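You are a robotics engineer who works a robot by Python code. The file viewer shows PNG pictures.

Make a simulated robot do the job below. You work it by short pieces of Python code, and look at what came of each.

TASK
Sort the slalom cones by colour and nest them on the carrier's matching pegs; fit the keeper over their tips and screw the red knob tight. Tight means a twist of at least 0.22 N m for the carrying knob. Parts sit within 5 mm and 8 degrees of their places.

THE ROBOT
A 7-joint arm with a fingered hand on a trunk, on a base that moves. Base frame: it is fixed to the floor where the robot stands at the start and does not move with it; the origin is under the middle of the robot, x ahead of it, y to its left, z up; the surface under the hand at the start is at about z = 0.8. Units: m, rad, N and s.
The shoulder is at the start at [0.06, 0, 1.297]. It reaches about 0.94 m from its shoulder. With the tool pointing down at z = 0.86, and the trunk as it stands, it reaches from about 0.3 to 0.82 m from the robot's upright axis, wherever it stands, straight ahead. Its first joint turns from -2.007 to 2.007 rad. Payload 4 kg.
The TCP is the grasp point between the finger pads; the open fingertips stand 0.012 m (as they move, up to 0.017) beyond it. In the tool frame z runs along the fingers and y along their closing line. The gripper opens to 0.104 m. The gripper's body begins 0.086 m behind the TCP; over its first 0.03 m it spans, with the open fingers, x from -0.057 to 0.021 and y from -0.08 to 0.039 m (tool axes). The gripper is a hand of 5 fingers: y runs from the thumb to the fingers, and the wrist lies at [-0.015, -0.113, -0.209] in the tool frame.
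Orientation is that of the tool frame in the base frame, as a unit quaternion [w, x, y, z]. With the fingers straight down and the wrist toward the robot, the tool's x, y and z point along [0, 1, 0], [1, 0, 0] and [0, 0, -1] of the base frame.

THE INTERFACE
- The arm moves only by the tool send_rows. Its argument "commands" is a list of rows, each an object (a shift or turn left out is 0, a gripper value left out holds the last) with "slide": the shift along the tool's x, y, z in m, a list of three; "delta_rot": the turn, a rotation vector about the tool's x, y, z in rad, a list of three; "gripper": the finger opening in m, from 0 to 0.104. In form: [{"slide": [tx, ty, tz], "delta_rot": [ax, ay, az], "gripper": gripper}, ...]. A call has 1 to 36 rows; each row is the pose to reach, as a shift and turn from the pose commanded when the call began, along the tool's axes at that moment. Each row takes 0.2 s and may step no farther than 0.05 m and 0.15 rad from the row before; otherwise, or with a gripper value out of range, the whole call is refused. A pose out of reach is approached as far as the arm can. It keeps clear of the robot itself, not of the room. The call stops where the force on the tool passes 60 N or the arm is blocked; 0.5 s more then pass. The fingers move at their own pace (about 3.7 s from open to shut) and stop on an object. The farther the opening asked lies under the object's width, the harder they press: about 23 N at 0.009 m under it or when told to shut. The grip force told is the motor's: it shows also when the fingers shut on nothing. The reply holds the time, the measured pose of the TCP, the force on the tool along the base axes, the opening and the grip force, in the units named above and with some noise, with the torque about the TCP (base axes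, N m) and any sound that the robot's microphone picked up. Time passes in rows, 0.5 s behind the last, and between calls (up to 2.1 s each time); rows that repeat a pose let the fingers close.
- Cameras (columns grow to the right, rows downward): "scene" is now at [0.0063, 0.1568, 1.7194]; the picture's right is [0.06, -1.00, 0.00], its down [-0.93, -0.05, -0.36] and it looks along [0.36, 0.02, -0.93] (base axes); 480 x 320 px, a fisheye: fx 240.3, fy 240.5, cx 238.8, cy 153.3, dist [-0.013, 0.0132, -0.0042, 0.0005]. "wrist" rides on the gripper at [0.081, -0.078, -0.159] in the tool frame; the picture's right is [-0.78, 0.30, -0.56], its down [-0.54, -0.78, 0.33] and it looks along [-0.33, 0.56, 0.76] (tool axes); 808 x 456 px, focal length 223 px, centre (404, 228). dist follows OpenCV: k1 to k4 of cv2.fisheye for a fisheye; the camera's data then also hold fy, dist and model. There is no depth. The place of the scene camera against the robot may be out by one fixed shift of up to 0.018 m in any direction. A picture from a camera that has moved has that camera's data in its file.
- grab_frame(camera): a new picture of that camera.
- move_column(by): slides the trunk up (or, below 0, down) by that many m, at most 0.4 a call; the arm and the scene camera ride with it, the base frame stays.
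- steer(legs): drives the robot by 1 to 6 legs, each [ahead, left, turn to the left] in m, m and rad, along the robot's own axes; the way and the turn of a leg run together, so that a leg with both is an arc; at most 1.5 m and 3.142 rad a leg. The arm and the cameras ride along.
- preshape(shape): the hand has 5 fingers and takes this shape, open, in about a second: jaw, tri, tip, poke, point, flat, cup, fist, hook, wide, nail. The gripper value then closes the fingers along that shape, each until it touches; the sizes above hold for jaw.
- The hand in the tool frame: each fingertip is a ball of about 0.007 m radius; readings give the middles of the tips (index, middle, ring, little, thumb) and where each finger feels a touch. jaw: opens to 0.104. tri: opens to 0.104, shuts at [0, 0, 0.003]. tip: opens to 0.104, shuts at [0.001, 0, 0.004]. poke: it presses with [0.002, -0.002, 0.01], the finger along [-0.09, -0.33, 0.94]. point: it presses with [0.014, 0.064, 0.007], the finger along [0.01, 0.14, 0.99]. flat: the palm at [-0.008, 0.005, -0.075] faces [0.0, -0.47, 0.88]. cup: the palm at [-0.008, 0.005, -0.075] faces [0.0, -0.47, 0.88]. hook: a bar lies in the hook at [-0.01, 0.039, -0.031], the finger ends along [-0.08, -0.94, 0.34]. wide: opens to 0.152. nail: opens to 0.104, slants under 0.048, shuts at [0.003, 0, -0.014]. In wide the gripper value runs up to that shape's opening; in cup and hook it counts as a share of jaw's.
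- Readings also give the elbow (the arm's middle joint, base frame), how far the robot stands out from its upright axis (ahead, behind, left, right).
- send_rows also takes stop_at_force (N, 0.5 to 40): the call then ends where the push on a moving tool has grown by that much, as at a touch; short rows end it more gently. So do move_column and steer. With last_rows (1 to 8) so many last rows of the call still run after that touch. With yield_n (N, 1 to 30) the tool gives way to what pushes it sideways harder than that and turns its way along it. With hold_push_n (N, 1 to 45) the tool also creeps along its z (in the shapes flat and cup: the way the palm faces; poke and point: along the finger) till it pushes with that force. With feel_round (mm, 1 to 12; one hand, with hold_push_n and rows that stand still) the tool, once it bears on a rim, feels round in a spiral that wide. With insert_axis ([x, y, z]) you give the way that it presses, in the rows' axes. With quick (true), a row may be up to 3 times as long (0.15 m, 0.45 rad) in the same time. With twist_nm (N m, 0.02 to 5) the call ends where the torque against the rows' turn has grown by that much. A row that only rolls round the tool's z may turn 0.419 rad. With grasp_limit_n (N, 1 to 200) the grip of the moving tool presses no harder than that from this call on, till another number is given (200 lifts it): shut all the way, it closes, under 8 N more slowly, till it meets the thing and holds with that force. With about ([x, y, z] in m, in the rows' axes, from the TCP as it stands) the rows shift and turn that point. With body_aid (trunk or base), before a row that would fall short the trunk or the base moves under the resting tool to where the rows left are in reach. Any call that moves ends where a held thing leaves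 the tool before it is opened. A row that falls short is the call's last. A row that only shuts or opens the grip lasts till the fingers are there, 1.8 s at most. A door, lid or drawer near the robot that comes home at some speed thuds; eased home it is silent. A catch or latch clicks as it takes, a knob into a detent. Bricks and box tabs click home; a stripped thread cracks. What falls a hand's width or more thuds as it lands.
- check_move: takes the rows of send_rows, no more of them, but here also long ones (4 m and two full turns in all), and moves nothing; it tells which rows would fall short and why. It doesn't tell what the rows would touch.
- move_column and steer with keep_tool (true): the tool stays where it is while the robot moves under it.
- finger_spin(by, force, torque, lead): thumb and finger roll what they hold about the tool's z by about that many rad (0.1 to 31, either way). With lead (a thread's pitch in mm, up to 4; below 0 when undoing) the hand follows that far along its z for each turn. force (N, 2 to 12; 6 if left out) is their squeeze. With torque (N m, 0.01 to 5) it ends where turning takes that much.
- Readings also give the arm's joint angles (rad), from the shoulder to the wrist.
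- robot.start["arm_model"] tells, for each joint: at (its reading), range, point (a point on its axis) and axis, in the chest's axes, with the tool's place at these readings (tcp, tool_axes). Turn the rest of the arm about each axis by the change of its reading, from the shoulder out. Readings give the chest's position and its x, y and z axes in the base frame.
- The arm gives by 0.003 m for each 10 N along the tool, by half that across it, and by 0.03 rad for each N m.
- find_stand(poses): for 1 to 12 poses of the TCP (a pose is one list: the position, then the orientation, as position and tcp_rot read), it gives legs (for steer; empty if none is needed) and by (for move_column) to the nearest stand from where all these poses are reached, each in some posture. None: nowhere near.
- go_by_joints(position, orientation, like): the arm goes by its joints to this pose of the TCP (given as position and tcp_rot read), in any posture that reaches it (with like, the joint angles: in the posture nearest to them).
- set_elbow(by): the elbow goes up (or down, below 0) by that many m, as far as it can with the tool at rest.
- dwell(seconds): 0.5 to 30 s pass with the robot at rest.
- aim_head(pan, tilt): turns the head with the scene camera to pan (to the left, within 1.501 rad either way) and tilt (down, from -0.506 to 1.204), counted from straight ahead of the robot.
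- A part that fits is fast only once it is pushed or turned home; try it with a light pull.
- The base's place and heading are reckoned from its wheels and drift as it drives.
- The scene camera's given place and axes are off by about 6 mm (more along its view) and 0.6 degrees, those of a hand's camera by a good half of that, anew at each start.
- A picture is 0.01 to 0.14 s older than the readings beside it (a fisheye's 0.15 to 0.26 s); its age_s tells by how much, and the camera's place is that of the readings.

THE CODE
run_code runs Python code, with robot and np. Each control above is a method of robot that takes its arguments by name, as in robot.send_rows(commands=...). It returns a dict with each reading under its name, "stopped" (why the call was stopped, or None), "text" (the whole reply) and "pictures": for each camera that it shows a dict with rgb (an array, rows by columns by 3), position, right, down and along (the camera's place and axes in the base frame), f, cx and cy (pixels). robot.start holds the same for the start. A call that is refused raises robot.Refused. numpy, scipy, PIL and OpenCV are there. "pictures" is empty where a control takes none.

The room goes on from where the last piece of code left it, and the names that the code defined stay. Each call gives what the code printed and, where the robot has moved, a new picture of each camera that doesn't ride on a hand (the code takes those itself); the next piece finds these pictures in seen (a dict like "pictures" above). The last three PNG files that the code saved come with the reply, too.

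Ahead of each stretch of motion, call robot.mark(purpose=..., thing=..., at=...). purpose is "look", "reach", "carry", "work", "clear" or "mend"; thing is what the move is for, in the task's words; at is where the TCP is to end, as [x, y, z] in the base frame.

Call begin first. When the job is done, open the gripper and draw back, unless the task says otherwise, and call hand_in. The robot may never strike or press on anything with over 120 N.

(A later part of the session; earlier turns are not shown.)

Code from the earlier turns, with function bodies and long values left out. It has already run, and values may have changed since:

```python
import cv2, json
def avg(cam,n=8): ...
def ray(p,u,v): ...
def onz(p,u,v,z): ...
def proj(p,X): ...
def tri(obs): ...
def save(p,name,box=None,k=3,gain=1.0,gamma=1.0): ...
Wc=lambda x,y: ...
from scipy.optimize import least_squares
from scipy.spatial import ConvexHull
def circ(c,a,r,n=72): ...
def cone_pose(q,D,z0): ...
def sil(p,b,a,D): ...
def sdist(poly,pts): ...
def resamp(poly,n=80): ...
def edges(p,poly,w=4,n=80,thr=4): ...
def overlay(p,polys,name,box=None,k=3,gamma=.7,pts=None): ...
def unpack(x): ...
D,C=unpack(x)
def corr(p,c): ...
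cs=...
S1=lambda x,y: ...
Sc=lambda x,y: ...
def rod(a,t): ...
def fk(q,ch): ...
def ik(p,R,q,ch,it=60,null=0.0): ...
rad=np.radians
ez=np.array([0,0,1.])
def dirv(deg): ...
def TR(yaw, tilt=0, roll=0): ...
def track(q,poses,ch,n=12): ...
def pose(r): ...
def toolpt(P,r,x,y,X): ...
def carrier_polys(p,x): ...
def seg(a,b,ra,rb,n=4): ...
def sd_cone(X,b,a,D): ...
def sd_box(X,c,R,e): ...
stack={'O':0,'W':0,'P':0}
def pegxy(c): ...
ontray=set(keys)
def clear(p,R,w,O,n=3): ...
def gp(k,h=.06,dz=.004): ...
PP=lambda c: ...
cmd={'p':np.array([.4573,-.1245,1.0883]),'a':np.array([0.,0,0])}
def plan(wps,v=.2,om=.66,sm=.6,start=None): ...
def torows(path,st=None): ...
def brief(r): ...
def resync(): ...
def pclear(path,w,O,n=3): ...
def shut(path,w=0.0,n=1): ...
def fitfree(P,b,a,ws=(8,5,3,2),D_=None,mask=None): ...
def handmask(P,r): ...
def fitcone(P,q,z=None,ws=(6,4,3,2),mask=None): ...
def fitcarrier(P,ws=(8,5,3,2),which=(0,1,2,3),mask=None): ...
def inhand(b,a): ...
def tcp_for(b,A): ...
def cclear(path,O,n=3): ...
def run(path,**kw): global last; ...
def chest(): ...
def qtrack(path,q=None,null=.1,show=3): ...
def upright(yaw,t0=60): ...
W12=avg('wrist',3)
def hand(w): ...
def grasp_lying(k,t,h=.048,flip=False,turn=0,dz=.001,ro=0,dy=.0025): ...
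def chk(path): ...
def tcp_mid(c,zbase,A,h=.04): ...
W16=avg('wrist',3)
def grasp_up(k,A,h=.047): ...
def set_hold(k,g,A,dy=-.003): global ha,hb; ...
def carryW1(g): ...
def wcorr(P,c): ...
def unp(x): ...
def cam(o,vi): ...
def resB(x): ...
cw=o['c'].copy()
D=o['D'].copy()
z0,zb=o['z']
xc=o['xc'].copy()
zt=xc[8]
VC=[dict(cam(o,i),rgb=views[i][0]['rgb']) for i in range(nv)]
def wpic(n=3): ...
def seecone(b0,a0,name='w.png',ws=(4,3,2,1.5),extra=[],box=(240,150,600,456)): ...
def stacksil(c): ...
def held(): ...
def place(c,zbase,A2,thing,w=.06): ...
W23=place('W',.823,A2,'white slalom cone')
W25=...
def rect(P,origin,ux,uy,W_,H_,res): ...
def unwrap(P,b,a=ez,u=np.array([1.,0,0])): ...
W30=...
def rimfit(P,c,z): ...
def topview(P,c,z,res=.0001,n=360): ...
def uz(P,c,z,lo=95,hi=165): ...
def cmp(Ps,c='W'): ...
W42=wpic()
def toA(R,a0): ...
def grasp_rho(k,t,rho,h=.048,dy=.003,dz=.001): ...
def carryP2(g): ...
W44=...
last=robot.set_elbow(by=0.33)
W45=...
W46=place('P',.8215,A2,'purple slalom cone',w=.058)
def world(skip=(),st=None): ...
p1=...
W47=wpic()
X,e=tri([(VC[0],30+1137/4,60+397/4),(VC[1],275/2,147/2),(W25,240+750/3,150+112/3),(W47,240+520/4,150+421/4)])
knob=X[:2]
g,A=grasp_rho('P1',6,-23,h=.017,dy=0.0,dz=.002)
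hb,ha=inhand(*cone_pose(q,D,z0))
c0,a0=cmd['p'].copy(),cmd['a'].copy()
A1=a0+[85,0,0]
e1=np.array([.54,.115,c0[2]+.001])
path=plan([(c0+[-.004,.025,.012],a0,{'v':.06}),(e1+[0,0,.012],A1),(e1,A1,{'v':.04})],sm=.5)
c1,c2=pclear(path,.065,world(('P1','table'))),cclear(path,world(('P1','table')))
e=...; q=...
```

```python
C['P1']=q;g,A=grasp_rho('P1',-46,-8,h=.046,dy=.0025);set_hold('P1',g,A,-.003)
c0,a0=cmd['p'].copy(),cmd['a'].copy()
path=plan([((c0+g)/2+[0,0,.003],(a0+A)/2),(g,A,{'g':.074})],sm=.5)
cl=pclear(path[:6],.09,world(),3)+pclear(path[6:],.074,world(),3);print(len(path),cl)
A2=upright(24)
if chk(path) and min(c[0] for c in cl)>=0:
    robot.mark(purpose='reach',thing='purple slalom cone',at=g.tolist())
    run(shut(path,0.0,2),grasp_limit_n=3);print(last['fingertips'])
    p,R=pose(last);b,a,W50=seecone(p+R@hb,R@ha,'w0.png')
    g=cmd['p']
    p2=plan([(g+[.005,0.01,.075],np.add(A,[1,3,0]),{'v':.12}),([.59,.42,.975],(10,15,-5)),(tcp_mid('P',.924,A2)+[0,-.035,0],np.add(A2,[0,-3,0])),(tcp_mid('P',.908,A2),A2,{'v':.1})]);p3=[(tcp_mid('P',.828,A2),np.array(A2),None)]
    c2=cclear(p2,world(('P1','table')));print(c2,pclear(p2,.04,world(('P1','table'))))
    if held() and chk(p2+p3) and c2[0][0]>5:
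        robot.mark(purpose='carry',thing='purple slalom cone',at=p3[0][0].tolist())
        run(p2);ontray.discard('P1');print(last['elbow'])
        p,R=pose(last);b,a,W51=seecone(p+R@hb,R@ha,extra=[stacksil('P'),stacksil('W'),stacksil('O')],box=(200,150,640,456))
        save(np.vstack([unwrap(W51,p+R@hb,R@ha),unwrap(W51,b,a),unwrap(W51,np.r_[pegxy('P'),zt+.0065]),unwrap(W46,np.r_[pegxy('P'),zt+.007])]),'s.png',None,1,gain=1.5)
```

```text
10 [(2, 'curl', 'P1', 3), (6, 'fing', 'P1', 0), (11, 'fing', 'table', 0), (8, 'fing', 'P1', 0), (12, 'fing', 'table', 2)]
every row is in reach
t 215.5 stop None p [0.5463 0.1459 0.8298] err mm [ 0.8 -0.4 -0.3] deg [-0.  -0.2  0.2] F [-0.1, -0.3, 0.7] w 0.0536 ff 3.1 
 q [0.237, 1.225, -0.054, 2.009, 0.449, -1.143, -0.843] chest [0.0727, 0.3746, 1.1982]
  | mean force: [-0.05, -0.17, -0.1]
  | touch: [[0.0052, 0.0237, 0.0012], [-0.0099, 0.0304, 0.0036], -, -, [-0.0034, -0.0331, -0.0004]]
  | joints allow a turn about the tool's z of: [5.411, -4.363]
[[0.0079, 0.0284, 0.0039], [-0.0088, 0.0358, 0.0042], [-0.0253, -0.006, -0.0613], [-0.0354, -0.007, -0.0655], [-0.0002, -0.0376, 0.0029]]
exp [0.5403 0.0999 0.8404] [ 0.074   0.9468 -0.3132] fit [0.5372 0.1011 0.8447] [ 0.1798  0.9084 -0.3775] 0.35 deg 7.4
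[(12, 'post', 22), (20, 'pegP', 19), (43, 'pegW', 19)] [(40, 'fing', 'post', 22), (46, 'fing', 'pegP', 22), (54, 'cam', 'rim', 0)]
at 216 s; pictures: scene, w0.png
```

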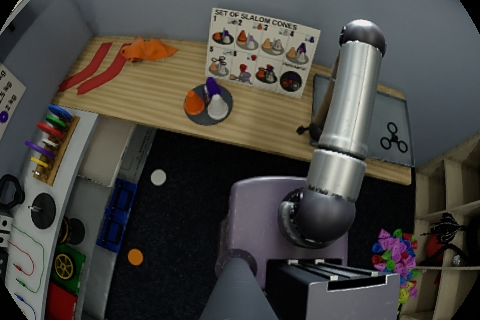

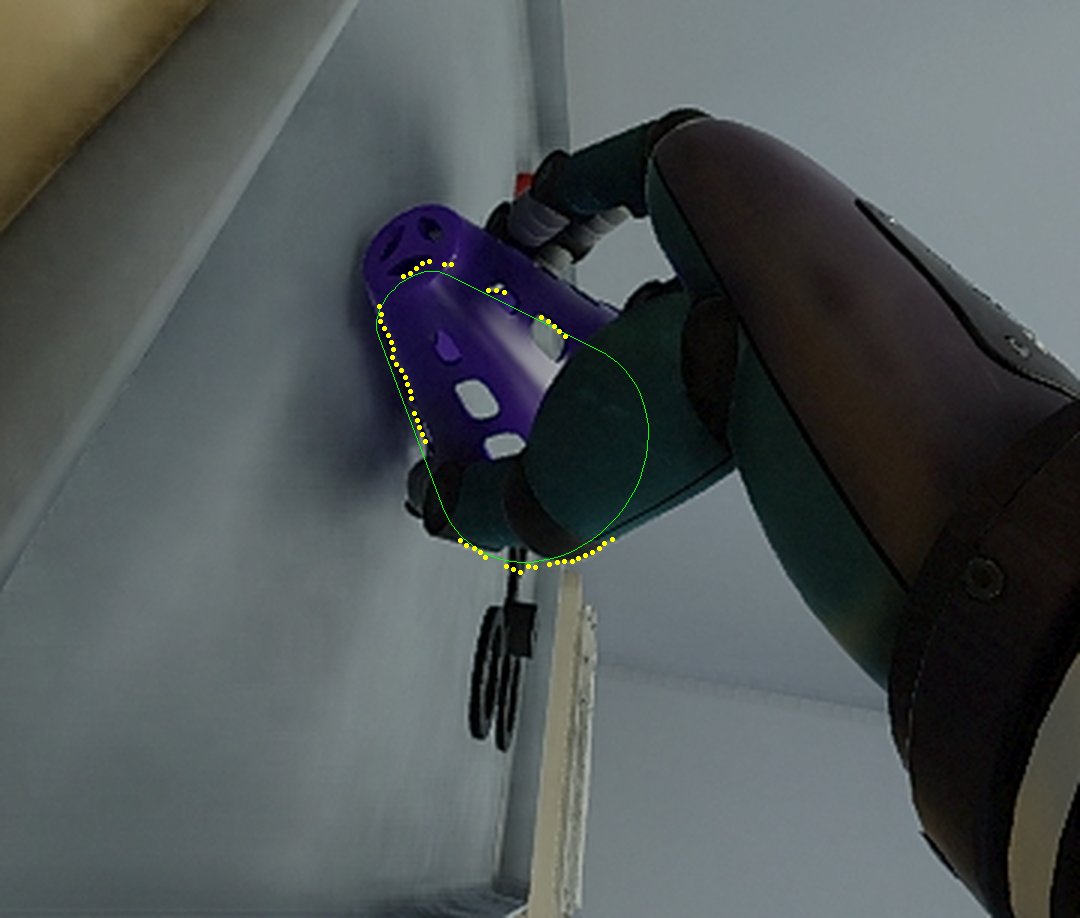

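```python
W50=wpic();q0_=q+[.004,.02,-.1]
m0=handmask(W50,last);m=lambda E:m0(E)&(E[:,1]<300)
q2,e=fitcone(W50,q0_,ws=(10,6,4,2,2),mask=m);print(q2,q2-q,e)
b,a,e,E=fitfree(W50,*cone_pose(q2,D,z0),ws=(2,1.5),mask=m);print(cone_pose(q2,D,z0),b,a,e)
overlay(W50,[sil(W50,*cone_pose(q2,D,z0),D)],'w.png',(300,170,520,380),5,pts=E)
hb,ha=inhand(*cone_pose(q2,D,z0));print(hb,ha)
for yw in (0,10,18,24,30):
    A2=upright(yw);print(np.round(A2,1),tcp_mid('P',.83,A2),clear(tcp_mid('P',.83,A2),TR(*A2),.066,world(('pegP',)),4))
A2=upright(24);p,R=pose(last);u=R@TR(*A2).T@np.array([1.,0,0])
save(np.vstack([unwrap(W50,*cone_pose(q2,D,z0),u),unwrap(W46,np.r_[pegxy('P'),zt+.007])]),'s.png',None,1,gain=1.5)
```

```text
[0.5487 0.119  1.517 ] [0.0091 0.0187 0.0275] 0.41236303323828216
(array([0.5487, 0.119 , 0.8407]), array([ 0.051 ,  0.9485, -0.3127])) [0.539  0.1311 0.847 ] [ 0.0715  0.9465 -0.3146] 0.19837378548744944
[-0.026   0.0048  0.0121] [ 0.8828 -0.0259 -0.469 ]
[ 0.  62.   3.2] [0.6371 0.6756 0.8588] [(-1, 'fing', 'post'), (16, 'fing', 'pegW'), (31, 'fing', 'pegO'), (33, 'curl', 'table')]
[10.  62.   3.2] [0.637  0.6749 0.8588] [(4, 'fing', 'post'), (19, 'fing', 'pegW'), (30, 'curl', 'sheet'), (33, 'curl', 'table')]
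[18.  62.   3.2] [0.6369 0.6743 0.8588] [(10, 'fing', 'post'), (18, 'fing', 'pegW'), (21, 'curl', 'sheet'), (24, 'palm', 'sheet')]
[24.  62.   3.2] [0.637  0.6738 0.8588] [(14, 'fing', 'post'), (15, 'curl', 'sheet'), (17, 'palm', 'sheet'), (18, 'fing', 'pegW')]
[30.  62.   3.2] [0.637  0.6734 0.8588] [(10, 'curl', 'sheet'), (12, 'palm', 'sheet'), (18, 'fing', 'pegW'), (19, 'fing', 'post')]
at 216 s; pictures: w.png, s.png
```

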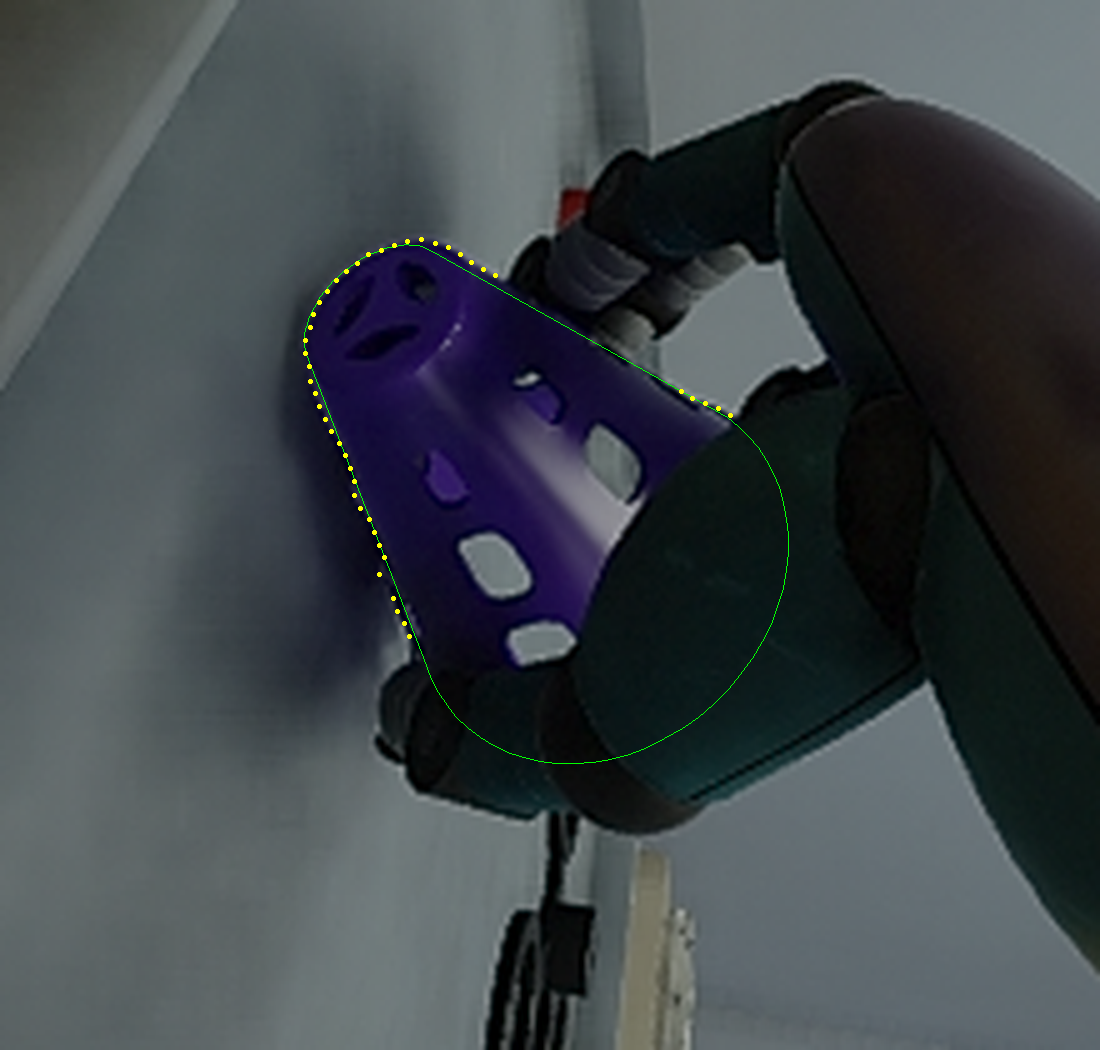

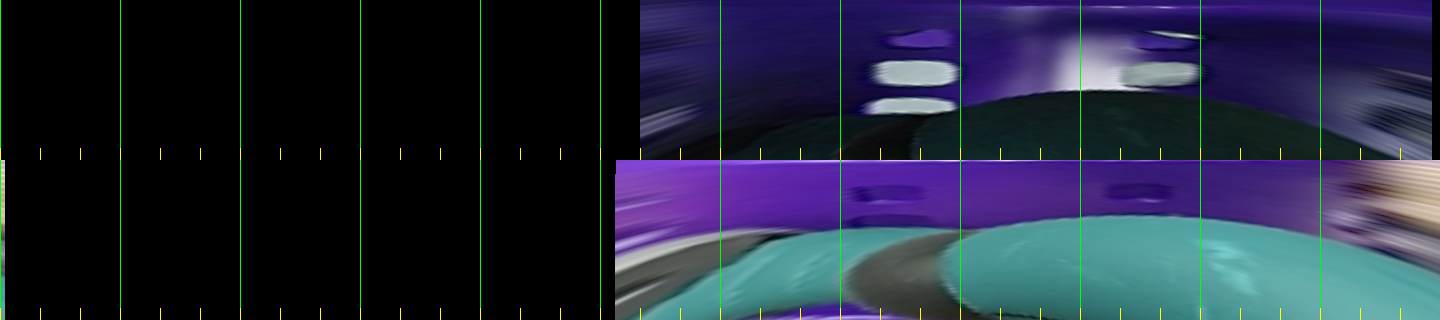

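```python
def fitheld(P,b,a,ws=(4,3,2,1.5),vmax=999):
    p,R=pose(last);T=p+np.array(last['fingertips'])[[0,1,4]]@R.T;m0=handmask(P,last)
    u=np.cross(a,[.3,.9,.1]);u/=np.linalg.norm(u);v=np.cross(a,u)
    f=lambda x:(b+x[:3],(a+x[3]*u+x[4]*v)/np.linalg.norm(a+x[3]*u+x[4]*v));x=np.zeros(5)
    for w in ws:
        E=edges(P,sil(P,*f(x),D),w,160);E=E[m0(E)&(E[:,1]<vmax)]
        r=least_squares(lambda x:np.r_[sdist(sil(P,*f(x),D),E),x[:3]*20,x[3:]*5,np.repeat((sd_cone(T,*f(x),D)-.0052)*400,4)],x,loss='soft_l1',f_scale=.3*w,x_scale=[.01]*3+[.1]*2);x=r.x
    print('fit',*f(x),np.median(np.abs(r.fun)),sd_cone(T,*f(x),D));return (*f(x),E)
b,a,E=fitheld(W50,b,a,ws=(2,1.5),vmax=300);hb,ha=inhand(b,a);print(hb,ha)
A2=upright(21);print(A2);g=cmd['p']
p2=plan([(g+[.005,0.01,.07],np.add(A,[1,3,0]),{'v':.12}),([.59,.42,.96],(10,15,-5)),(tcp_mid('P',.926,A2)+[0,-.035,0],np.add(A2,[0,-3,0])),(tcp_mid('P',.911,A2),A2,{'v':.1})]);p3=[(tcp_mid('P',.828,A2),np.array(A2),None)]
c2=cclear(p2,world(('P1','table')));print(c2,pclear(p2,.055,world(('P1','table'))))
if chk(p2+p3) and c2[0][0]>5 and abs(A2[1]-62)<8:
    robot.mark(purpose='carry',thing='purple slalom cone',at=p3[0][0].tolist())
    run(p2);ontray.discard('P1');print(last['elbow'])
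    p,R=pose(last);W51=wpic(2);print(p+R@hb,R@ha);b,a,E=fitheld(W51,p+R@hb,R@ha,ws=(8,5,3,2,1.5),vmax=300)
    overlay(W51,[sil(W51,p+R@hb,R@ha,D),stacksil('P')(W51)],'w.png',(200,150,640,456),3,pts=E)
    save(np.vstack([unwrap(W51,b,a),unwrap(W51,np.r_[pegxy('P'),zt+.0065]),unwrap(W46,np.r_[pegxy('P'),zt+.007])]),'s.png',None,1,gain=1.5)
```

```text
fit [0.5408 0.1294 0.8457] [ 0.0599  0.9508 -0.3041] 0.23725689202859912 [0.0059 0.0049 0.0049]
[-0.0234 -0.0027  0.0007] [ 0.8793 -0.016  -0.476 ]
(21, np.float64(61.55829759327967), np.float64(1.92783478379822))
[(12, 'post', 21), (23, 'pegP', 18), (44, 'pegW', 18)] [(13, 'fing', 'post', 21), (29, 'fing', 'pegP', 20), (54, 'cam', 'rim', 0)]
every row is in reach
t 220.5 stop None p [0.6408 0.6829 0.9295] err mm [ 0.8 -2.3 -2.3] deg [-0.2 -0.1 -0. ] F [0.4, 0.4, -0.1] w 0.0508 ff 3.1 
 q [0.552, 1.705, 1.194, 1.482, -0.232, 0.258, -0.29] chest [0.073, 0.3749, 1.1979]
  | touch: [-, [-0.0119, 0.0292, 0.0051], -, -, [-0.0036, -0.0297, 0.003]]
  | joints allow a turn about the tool's z of: [2.618, -0.349]
[0.4265, 0.1947, 1.1491]
[0.6421 0.6719 0.9087] [-0.0016  0.0036  1.    ]
fit [0.6415 0.6726 0.9014] [-0.009   0.1325  0.9911] 0.49596083150521486 [0.004  0.0065 0.0053]
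at 220 s; pictures: scene, w.png, s.png
```

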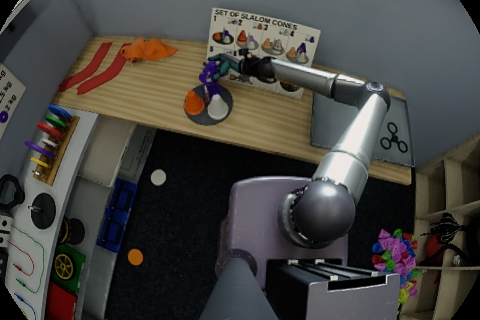

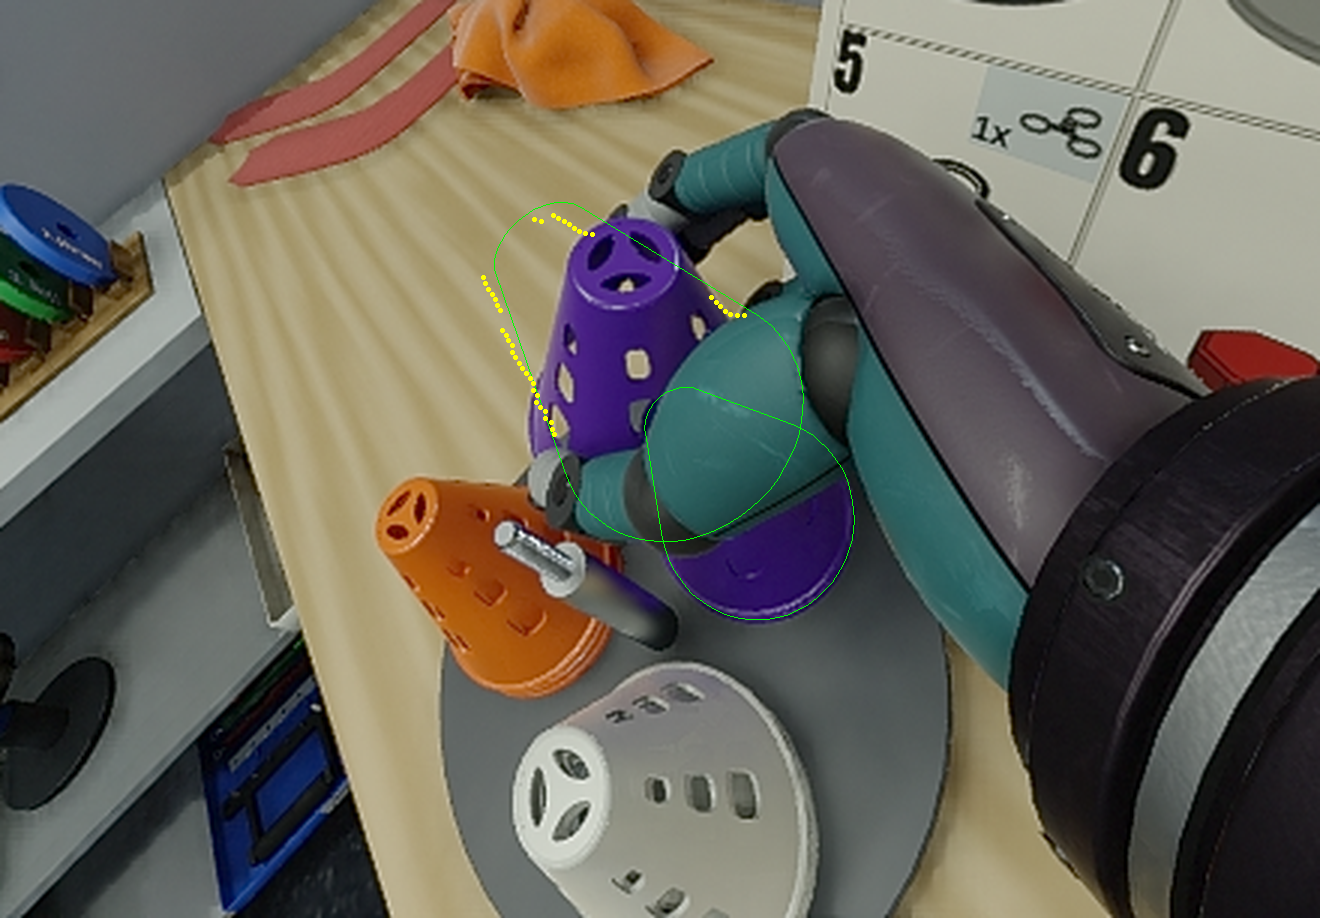

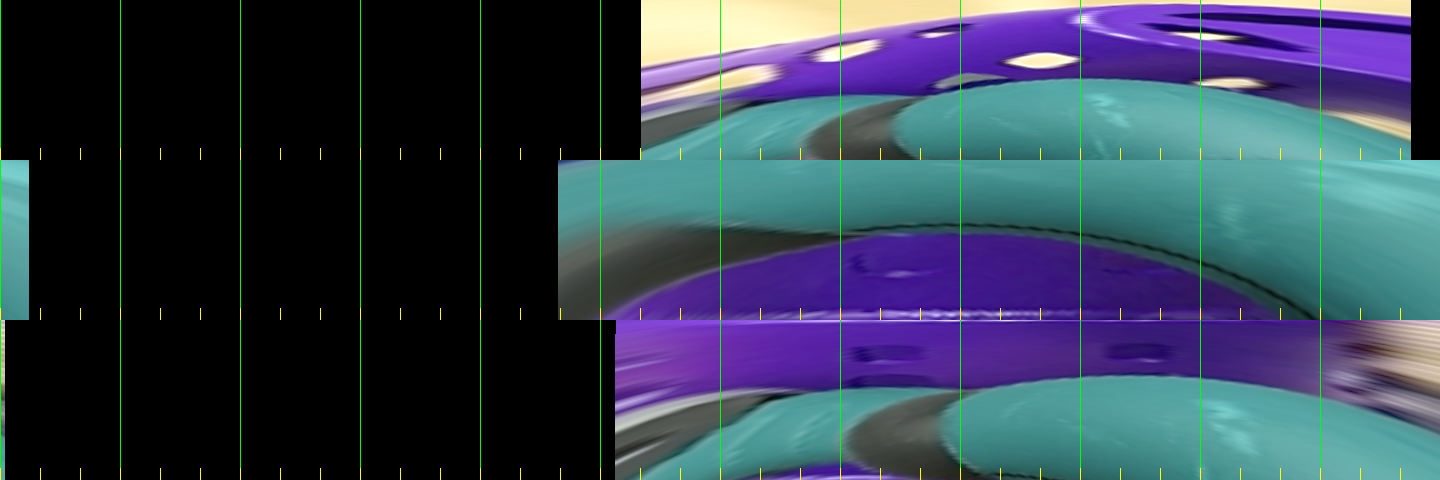

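```python
print(last['fingertips'])
def fitheld(P,b,a,ws=(4,3,2,1.5),tips=(0,1,4),mask=None):
    p,R=pose(last);T=p+np.array(last['fingertips'])[list(tips)]@R.T;m0=mask or handmask(P,last)
    u=np.cross(a,[.3,.9,.1]);u/=np.linalg.norm(u);v=np.cross(a,u)
    f=lambda x:(b+x[:3],(a+x[3]*u+x[4]*v)/np.linalg.norm(a+x[3]*u+x[4]*v));x=np.zeros(5)
    for w in ws:
        E=edges(P,sil(P,*f(x),D),w,160);E=E[m0(E)]
        r=least_squares(lambda x:np.r_[sdist(sil(P,*f(x),D),E),x[:3]*20,x[3:]*2,np.repeat((sd_cone(T,*f(x),D)-.0052)*400,4)],x,loss='soft_l1',f_scale=.3*w,x_scale=[.01]*3+[.1]*2);x=r.x
    print('fit',*f(x),np.median(np.abs(r.fun)),sd_cone(T,*f(x),D));return (*f(x),E)
p,R=pose(last);top=W51['position']+ray(W51,408.3,237.3)*.149;mid=p+R@np.array([-.005,0,.004]);a=(top-mid)/np.linalg.norm(top-mid);b=top-.08*a;print(b,a)
rgb=W51['rgb'];Pm=dict(W51,rgb=np.repeat((np.clip((rgb[...,2]-rgb[...,1])/(rgb[...,2]+rgb[...,1]+15),0,.4)*600)[...,None],3,2))
b,a,E=fitheld(Pm,b,a,ws=(8,5,3,2),tips=(1,4),mask=lambda E:(E[:,1]<258)|((E[:,0]<385)&(E[:,1]<298)))
overlay(W51,[sil(W51,b,a,D)],'w.png',(340,190,500,360),6,pts=E)
hb,ha=inhand(b,a);print(hb,ha)
for yw in (10,21,30,40,50):
    A2=upright(yw,40);print(np.round(A2,1),tcp_mid('P',.83,A2),clear(tcp_mid('P',.83,A2),TR(*A2),.066,world(('pegP',)),4))
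A2=upright(30,40);u=R@TR(*A2).T@np.array([1.,0,0])
save(np.vstack([unwrap(W51,b,a,u),unwrap(W46,np.r_[pegxy('P'),zt+.007])]),'s.png',None,1,gain=1.5)
```

```text
[[0.0091, 0.0256, 0.0034], [-0.0085, 0.0354, 0.0038], [-0.0253, -0.006, -0.0613], [-0.0354, -0.007, -0.0655], [0.0008, -0.0355, 0.0033]]
[0.6368 0.692  0.905 ] [ 0.1739 -0.3995  0.9001]
fit [0.6372 0.6827 0.8998] [ 0.1949 -0.2526  0.9477] 0.3146653188651816 [0.0059 0.0055]
[-0.0256 -0.0029  0.0152] [ 0.6878  0.0672 -0.7228]
[10.  43.5 -5.3] [0.6414 0.6824 0.8588] [(1, 'fing', 'post'), (22, 'fing', 'pegW'), (29, 'fing', 'pegO'), (33, 'wrist', 'pegW')]
[21.  43.5 -5.3] [0.6398 0.6823 0.8588] [(4, 'fing', 'post'), (23, 'fing', 'pegW'), (35, 'fing', 'pegO'), (43, 'fing', 'table')]
[30.  43.5 -5.3] [0.6386 0.6819 0.8588] [(9, 'fing', 'post'), (21, 'fing', 'pegW'), (36, 'curl', 'sheet'), (40, 'palm', 'sheet')]
[40.  43.5 -5.3] [0.6373 0.6814 0.8588] [(15, 'fing', 'post'), (20, 'fing', 'pegW'), (29, 'curl', 'sheet'), (32, 'palm', 'sheet')]
[50.  43.5 -5.3] [0.6362 0.6806 0.8588] [(22, 'fing', 'pegW'), (22, 'fing', 'post'), (25, 'curl', 'sheet'), (27, 'palm', 'sheet')]
at 220 s; pictures: w.png, s.png
```

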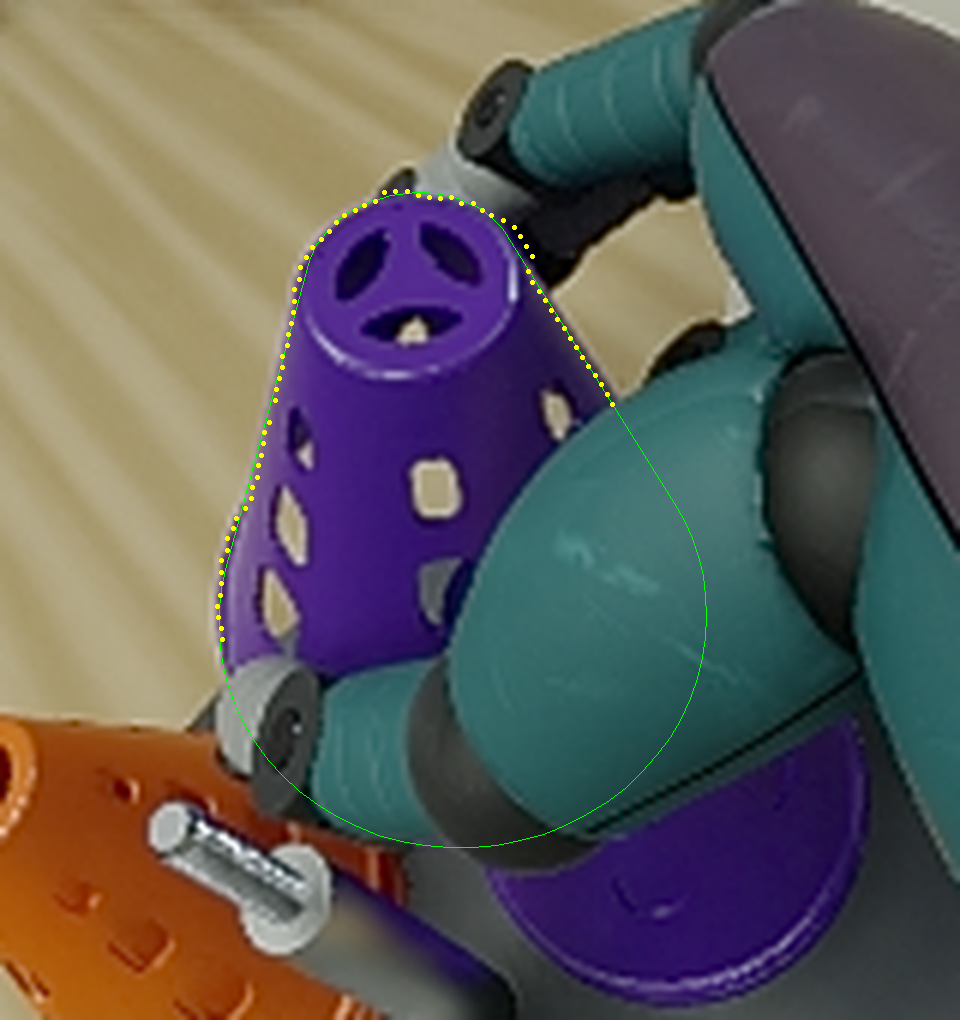

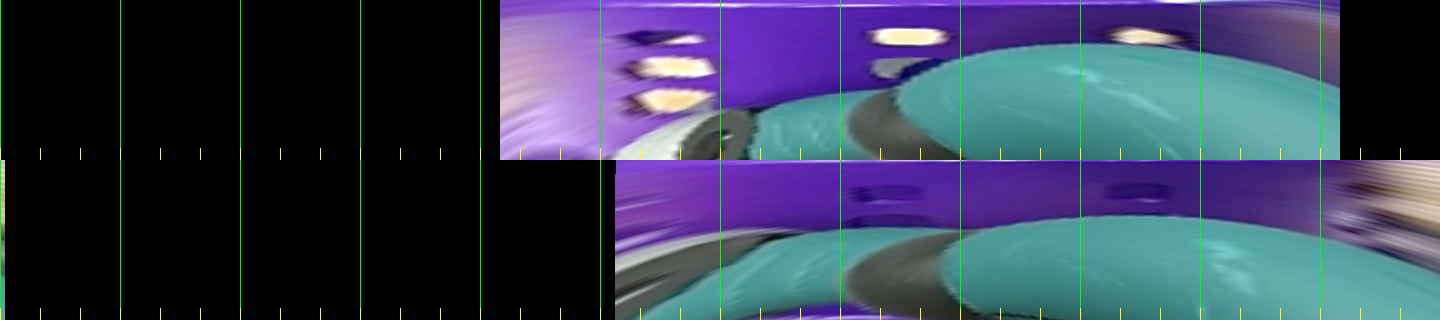

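```python
A2=np.array(upright(28,40))-[0,2,0]
path=plan([(tcp_mid('P',.888,A2),A2,{'v':.05}),(tcp_mid('P',.829,A2),A2,{'v':.07})],sm=.5)
cl=pclear(path,.052,world(('pegP',)))+pclear(path[-1:],.064,world(('pegP',)));print(cl);assert min(c[0] for c in cl)>3 and chk(path)
run(path)
robot.mark(purpose='clear',thing='purple slalom cone',at=[*pegxy('P'),0.96])
run(shut([],.064));stack['P']=3
W52=wpic()
def stackview(P,box,k,name='w.png'):
    overlay(P,[proj(P,circ(np.r_[pegxy(c),zt+i*.006],ez,D[0])) for c in 'OWP' for i in (0,2)]+[proj(P,circ(np.r_[pegxy(c),zt+.092],ez,.012)) for c in 'OWP']+[proj(P,circ(np.r_[xc[:2],.921],ez,.004))],name,box,k)
    save(np.hstack([topview(P,c,.902) for c in 'WOP']),'s.png',None,1)
stackview(W52,(220,170,500,456),5)
```

```text
[(11, 'fing', 'post', 9), (28, 'fing', 'pegW', 9), (53, 'curl', 'sheet', 0), (9, 'fing', 'post', 0), (22, 'fing', 'pegW', 0)]
every row is in reach
t 222.9 stop None p [0.6378 0.6838 0.8593] err mm [-1.3  2.1  1.8] deg [-0.3  0.1 -0.1] F [-0.3, -0.7, 0.2] w 0.0498 ff 2.5 
 q [0.414, 1.587, 0.986, 1.506, -0.328, 0.017, -0.312] chest [0.0738, 0.3772, 1.1991]
  | touch: [[0.0052, 0.0201, 0.0025], [-0.0101, 0.0293, 0.0041], -, -, [-0.0032, -0.0304, 0.0033]]
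  | joints allow a turn about the tool's z of: [2.793, -0.349]
t 224.3 stop None p [0.6378 0.6837 0.8593] err mm [ 0.  -0.1  0. ] deg [-0.3  0.1 -0.1] F [0.3, -0.3, -0.5] w 0.0659 ff 0.0 
 q [0.414, 1.587, 0.986, 1.506, -0.328, 0.016, -0.312] chest [0.0738, 0.3772, 1.1991]
  | mean force: [0.26, 0.07, -0.09]
  | joints allow a turn about the tool's z of: [2.793, -0.349]
at 224 s; pictures: scene, w.png, s.png
```

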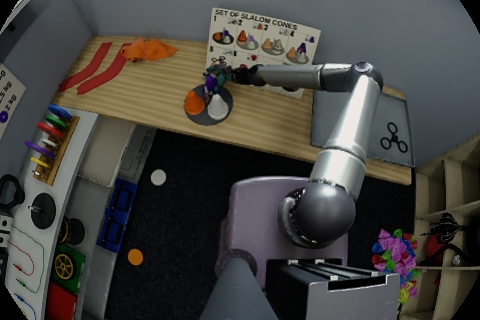

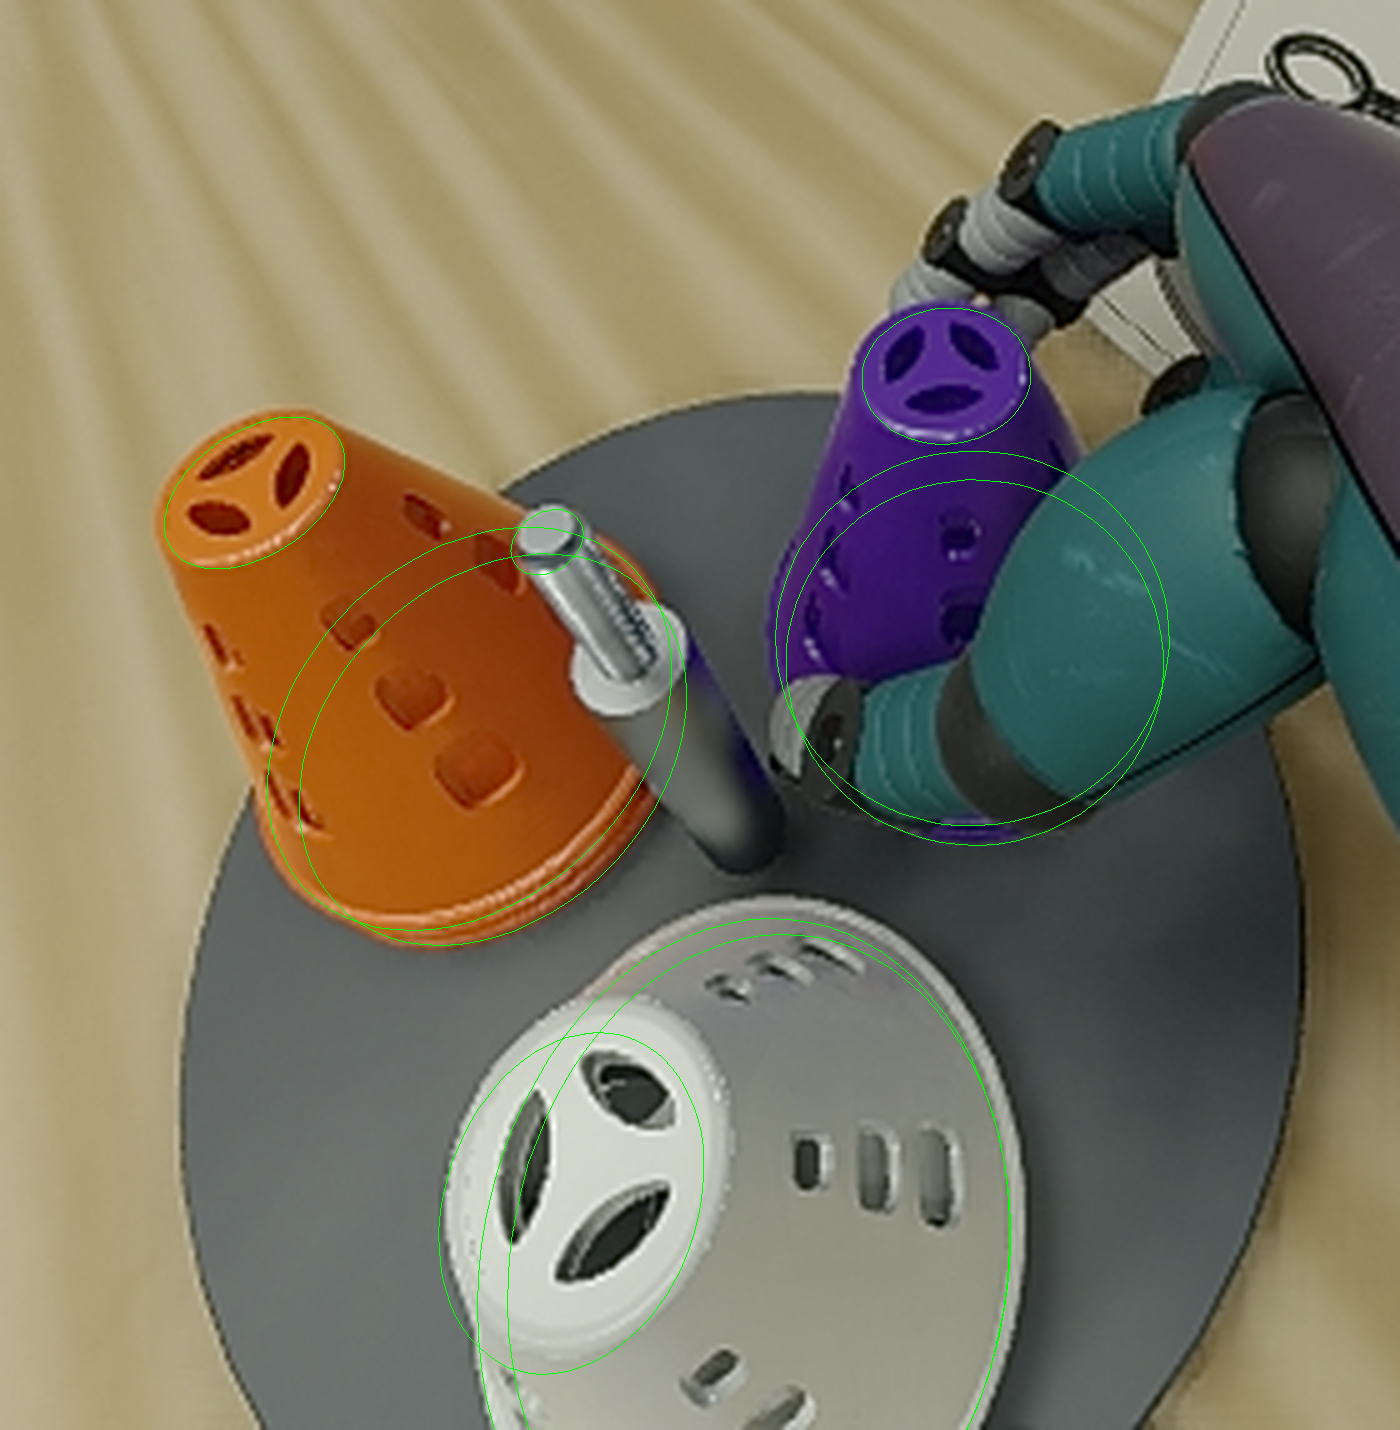

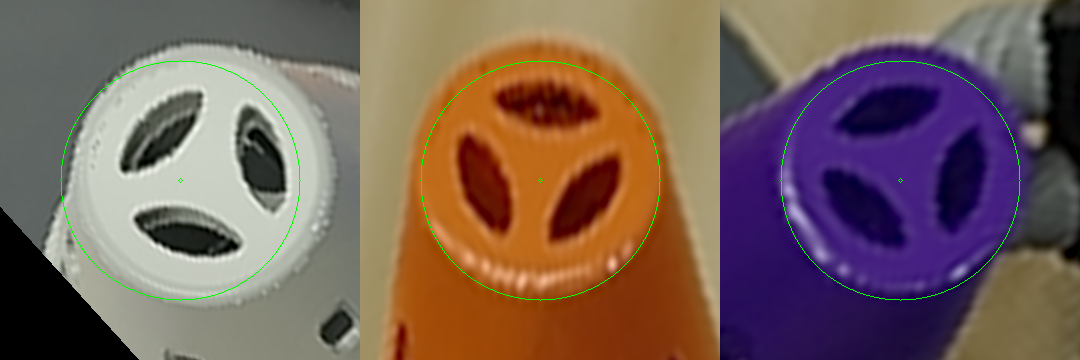

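```python
def topcentre(P,c,z=.903):
    n=300;res=.0001;o_=np.r_[pegxy(c),z]-np.array([1,-1,0])*res*n/2
    im=rect(P,o_,np.array([1.,0,0]),np.array([0,-1.,0]),n,n,res).sum(2).astype(np.float32);best=(-1,)
    for s in (.97,1,1.03,1.06):
      for th in range(0,120,3):
        T=np.ones((190,190),np.float32)
        for k in range(3):
            t=rad(th+120*k);cv2.ellipse(T,(int(16*(95+61*s*np.cos(t))),int(16*(95-61*s*np.sin(t)))),(int(16*21*s),int(16*52*s)),-np.degrees(t),0,360,0,-1,cv2.LINE_8,4)
        M=np.zeros((190,190),np.float32);cv2.circle(M,(95,95),95,1,-1)
        r=cv2.matchTemplate(im,cv2.GaussianBlur(T,(0,0),3),cv2.TM_CCOEFF_NORMED,mask=M);r=np.nan_to_num(r,posinf=0,neginf=0);_,mx,_,l=cv2.minMaxLoc(r)
        if mx>best[0]: best=(mx,l,th,s)
    X=o_+np.array([best[1][0]+95,-(best[1][1]+95),0])*res;return proj(P,X)[0],best
for c,Ps in (('O',[W23,W30,W42,W45,W46,W51,W52]),('W',[W45,W46,W51,W52]),('O',[W45,W46,W51,W52])):
    ob=[]
    for P in Ps:
        uv,bs=topcentre(P,c);ob.append((P,*uv));print(c,round(bs[0],2),bs[1:],end=' | ')
    print('\n',c,*tri(ob))
print(topcentre(W30,'P',.891)[1],topcentre(W42,'P',.891)[1],topcentre(W46,'P',.897)[1],topcentre(W52,'P')[1])
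print(topcentre(wcorr(W12,cw),'O',.897)[1],topcentre(wcorr(W16,cw),'O')[1],topcentre(W23,'W',.899)[1],topcentre(W30,'W',.907)[1])
```

```text
O 0.95 ((60, 53), 81, 0.97) | O 0.96 ((38, 59), 81, 0.97) | O 0.94 ((47, 39), 81, 0.97) | O 0.96 ((60, 49), 84, 0.97) | O 0.96 ((43, 46), 81, 0.97) | O 0.96 ((50, 47), 81, 0.97) | O 0.96 ((54, 48), 81, 0.97) | 
 O [0.5659 0.7366 0.9029] [array([-0.3,  1.3]), array([ 1.8, -1.8]), array([1.5, 0.8]), array([-0.6,  0.8]), array([ 0.8, -0.5]), array([0.2, 0.1]), array([-0.4,  0.5])]
W 0.94 ((81, 51), 15, 0.97) | W 0.94 ((61, 44), 15, 0.97) | W 0.95 ((73, 45), 15, 0.97) | W 0.94 ((79, 52), 15, 0.97) | 
 W [0.5532 0.6396 0.9059] [array([-0.9,  0.6]), array([ 0.8, -1.7]), array([0.5, 0.4]), array([0.1, 0.6])]
O 0.96 ((60, 49), 84, 0.97) | O 0.96 ((43, 46), 81, 0.97) | O 0.96 ((50, 47), 81, 0.97) | O 0.96 ((54, 48), 81, 0.97) | 
 O [0.5663 0.7355 0.9041] [array([-0.5,  0.7]), array([ 0.6, -0.8]), array([ 0.2, -0. ]), array([-0. ,  0.1])]
(0.6783432960510254, (51, 57), 78, 0.97) (0.8896381258964539, (55, 35), 75, 0.97) (0.962949275970459, (49, 50), 105, 0.97) (0.9566956758499146, (53, 47), 105, 0.97)
(0.9564834237098694, (34, 66), 87, 0.97) (0.9445208311080933, (32, 48), 81, 0.97) (0.9493072628974915, (79, 61), 12, 0.97) (0.9060030579566956, (61, 57), 114, 0.97)
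at 224 s; pictures: none, as the robot has not moved
```

```python
def finetop(P,c,z=.903):
    uv,(mx,l,th,s)=topcentre(P,c,z);n=300;res=.0001;o_=np.r_[pegxy(c),z]-np.array([1,-1,0])*res*n/2
    im=rect(P,o_,np.array([1.,0,0]),np.array([0,-1.,0]),n,n,res).sum(2);yy,xx=np.mgrid[:n,:n];cx,cy=l[0]+95,l[1]+95;cs_=[]
    rr=np.hypot(xx-cx,yy-cy);bg=np.median(im[rr<25]);ang=np.degrees(np.arctan2(-(yy-cy),xx-cx))
    for k in range(3):
        m=(rr<92)&(rr>28)&(np.abs((ang-th-120*k+180)%360-180)<55);w=np.clip((bg-im)/bg-.08,0,.15)*m;cs_.append([(w*xx).sum()/w.sum(),(w*yy).sum()/w.sum()])
    cs_=np.array(cs_);m=cs_.mean(0);X=o_+np.array([m[0],-m[1],0])*res
    return proj(P,X)[0],np.linalg.norm(cs_-m,axis=1).mean()
Ps=[W42,W45,W46,W51,W52];OB=[]
for i,P in enumerate(Ps):
    for c in 'OW':
        if i==0 and c=='W': continue
        uv,s=finetop(P,c);OB.append((i,c,uv));print(i,c,round(s,2),round(P['position'][2]-.903,4),end=' | ')
print()
# height of the top white rim over the plate, from rim and plate circles in the same picture
def fitcirc(P,c,r,mask,ws=(3,2,1.5)):
    c=np.array(c,float)
    f=lambda c:(lambda U:U[ConvexHull(U).vertices])(proj(P,circ(c,ez,r,120)))
    for w in ws:
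        E=edges(P,f(c),w,160,6);E=E[mask(E)];rr=least_squares(lambda c:sdist(f(c),E),c,loss='cauchy',f_scale=.5,x_scale=.01);c=rr.x
    return c,round(np.median(np.abs(rr.fun)),2)
for P in (W30,W45,W46,W51,W52):
    print(fitcirc(P,np.r_[pegxy('W')+[.001,0],.828],D[0],lambda E:E[:,0]>0))
for P in (W44,W50): print(proj(P,np.r_[xc[:2],.85]))
S=corr(avg('scene',8),cs);save(S,'w.png',(170,60,260,135),12)
```

```text
0 O 57.42 0.1251 | 1 O 58.39 0.1951 | 1 W 58.89 0.1951 | 2 O 58.21 0.1245 | 2 W 59.47 0.1245 | 3 O 58.05 0.1783 | 3 W 58.63 0.1783 | 4 O 57.94 0.1262 | 4 W 59.16 0.1262 | 
(array([0.5501, 0.6404, 0.8324]), np.float64(0.16))
(array([0.5528, 0.6407, 0.8286]), np.float64(0.44))
(array([0.5516, 0.643 , 0.8218]), np.float64(0.44))
(array([0.5531, 0.6388, 0.8324]), np.float64(0.23))
(array([0.5529, 0.6395, 0.8305]), np.float64(0.22))
[[ 445.6057 1322.1322]]
[[458.2176 543.7159]]
at 224 s; pictures: w.png
```

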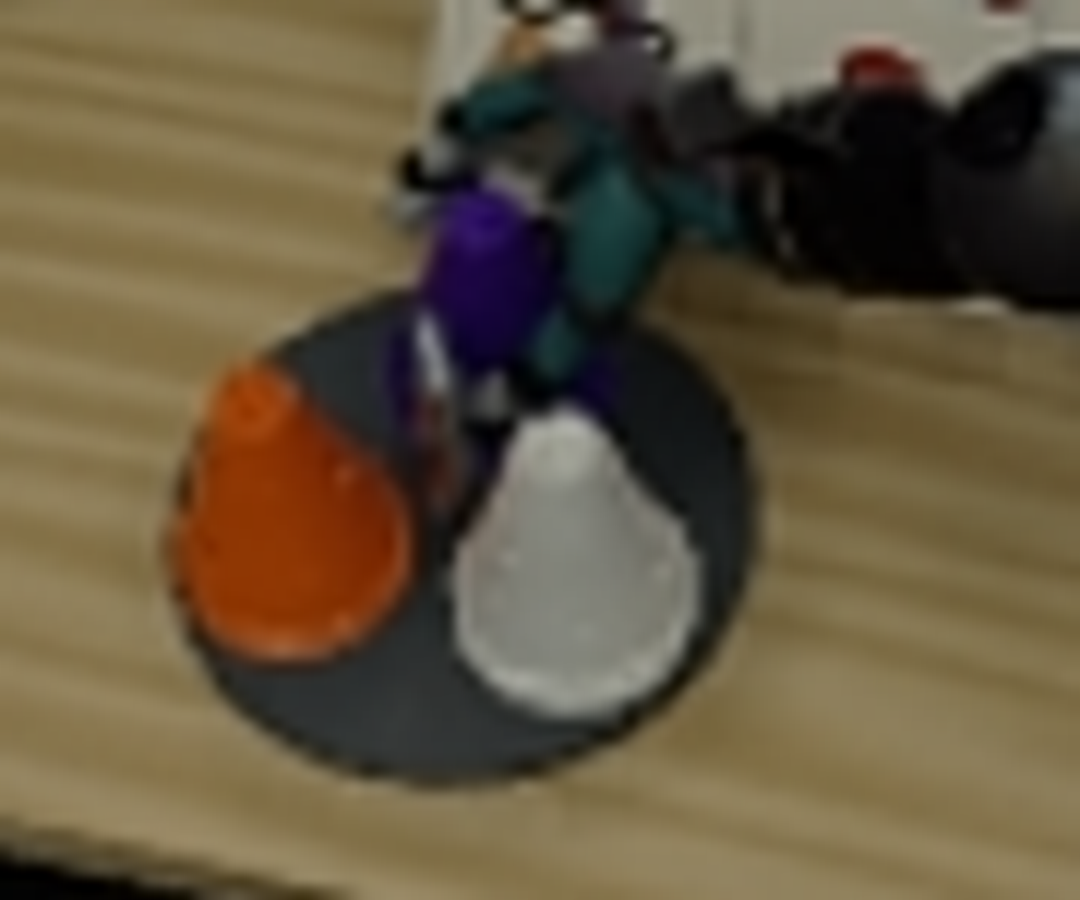

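```python
def wstack(X): return np.min([sd_cone(X,np.r_[pegxy('W')+[.001,0],z],ez,D) for z in (.81,.8187,.8255)],0)
def wo():
    O=world(('pegW',));O['W']=wstack;O['plate']=lambda X:sd_cone(X,np.r_[xc[:2],.8],ez,[.1,.1,.0102]);return O
def rimpose(yw,t,z=.8205):
    ro=-np.degrees(np.arctan2(.0089*np.tan(rad(t)),.088));R=TR(yw,t,ro)
    return np.r_[pegxy('W')+[.001,0],z]-R@np.array([0,0,.003])+ez*(.0045*np.sin(rad(t))),(yw,t,ro)
for yw in (-30,-40,-50):
    for t in (35,42,50):
        g,A=rimpose(yw,t);print(yw,t,np.round((g+np.array([[.0086,.045,.003],[-.0089,.045,.003],[0,-.045,.003]])@TR(*A).T)[:,2],4),clear(g,TR(*A),.092,wo(),7))
save(np.vstack([unwrap(P,np.r_[.5529,.6398,.8255])[:,800:1440] for P in (W45,W46,W51,W52)]),'w.png',None,2)
```

```text
-30 35 [0.8306 0.8206 0.8205] [(3, 'fing', 'plate'), (5, 'fing', 'W'), (7, 'curl', 'W'), (10, 'fing', 'table'), (20, 'palm', 'W'), (24, 'curl', 'plate'), (26, 'fing', 'pegP')]
-30 42 [0.8323 0.8206 0.8205] [(3, 'fing', 'plate'), (5, 'fing', 'W'), (7, 'curl', 'W'), (10, 'fing', 'table'), (20, 'curl', 'plate'), (23, 'curl', 'table'), (26, 'palm', 'W')]
-30 50 [0.834  0.8206 0.8205] [(3, 'fing', 'plate'), (5, 'fing', 'W'), (7, 'curl', 'W'), (10, 'fing', 'table'), (14, 'curl', 'plate'), (15, 'curl', 'table'), (31, 'fing', 'pegP')]
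-40 35 [0.8306 0.8206 0.8205] [(3, 'fing', 'plate'), (5, 'fing', 'W'), (7, 'curl', 'W'), (10, 'fing', 'table'), (20, 'palm', 'W'), (25, 'curl', 'plate'), (30, 'curl', 'table')]
-40 42 [0.8323 0.8206 0.8205] [(3, 'fing', 'plate'), (5, 'fing', 'W'), (7, 'curl', 'W'), (10, 'fing', 'table'), (20, 'curl', 'plate'), (23, 'curl', 'table'), (26, 'palm', 'W')]
-40 50 [0.834  0.8206 0.8205] [(3, 'fing', 'plate'), (5, 'fing', 'W'), (7, 'curl', 'W'), (10, 'fing', 'table'), (15, 'curl', 'plate'), (15, 'curl', 'table'), (32, 'palm', 'W')]
-50 35 [0.8306 0.8206 0.8205] [(3, 'fing', 'plate'), (5, 'fing', 'W'), (7, 'curl', 'W'), (10, 'fing', 'table'), (20, 'palm', 'W'), (25, 'curl', 'plate'), (26, 'fing', 'pegO')]
-50 42 [0.8323 0.8206 0.8205] [(3, 'fing', 'plate'), (5, 'fing', 'W'), (7, 'curl', 'W'), (10, 'fing', 'table'), (21, 'curl', 'plate'), (23, 'curl', 'table'), (25, 'fing', 'pegO')]
-50 50 [0.834  0.8206 0.8205] [(3, 'fing', 'plate'), (5, 'fing', 'W'), (7, 'curl', 'W'), (10, 'fing', 'table'), (15, 'curl', 'plate'), (15, 'curl', 'table'), (24, 'fing', 'pegO')]
at 224 s; pictures: w.png
```

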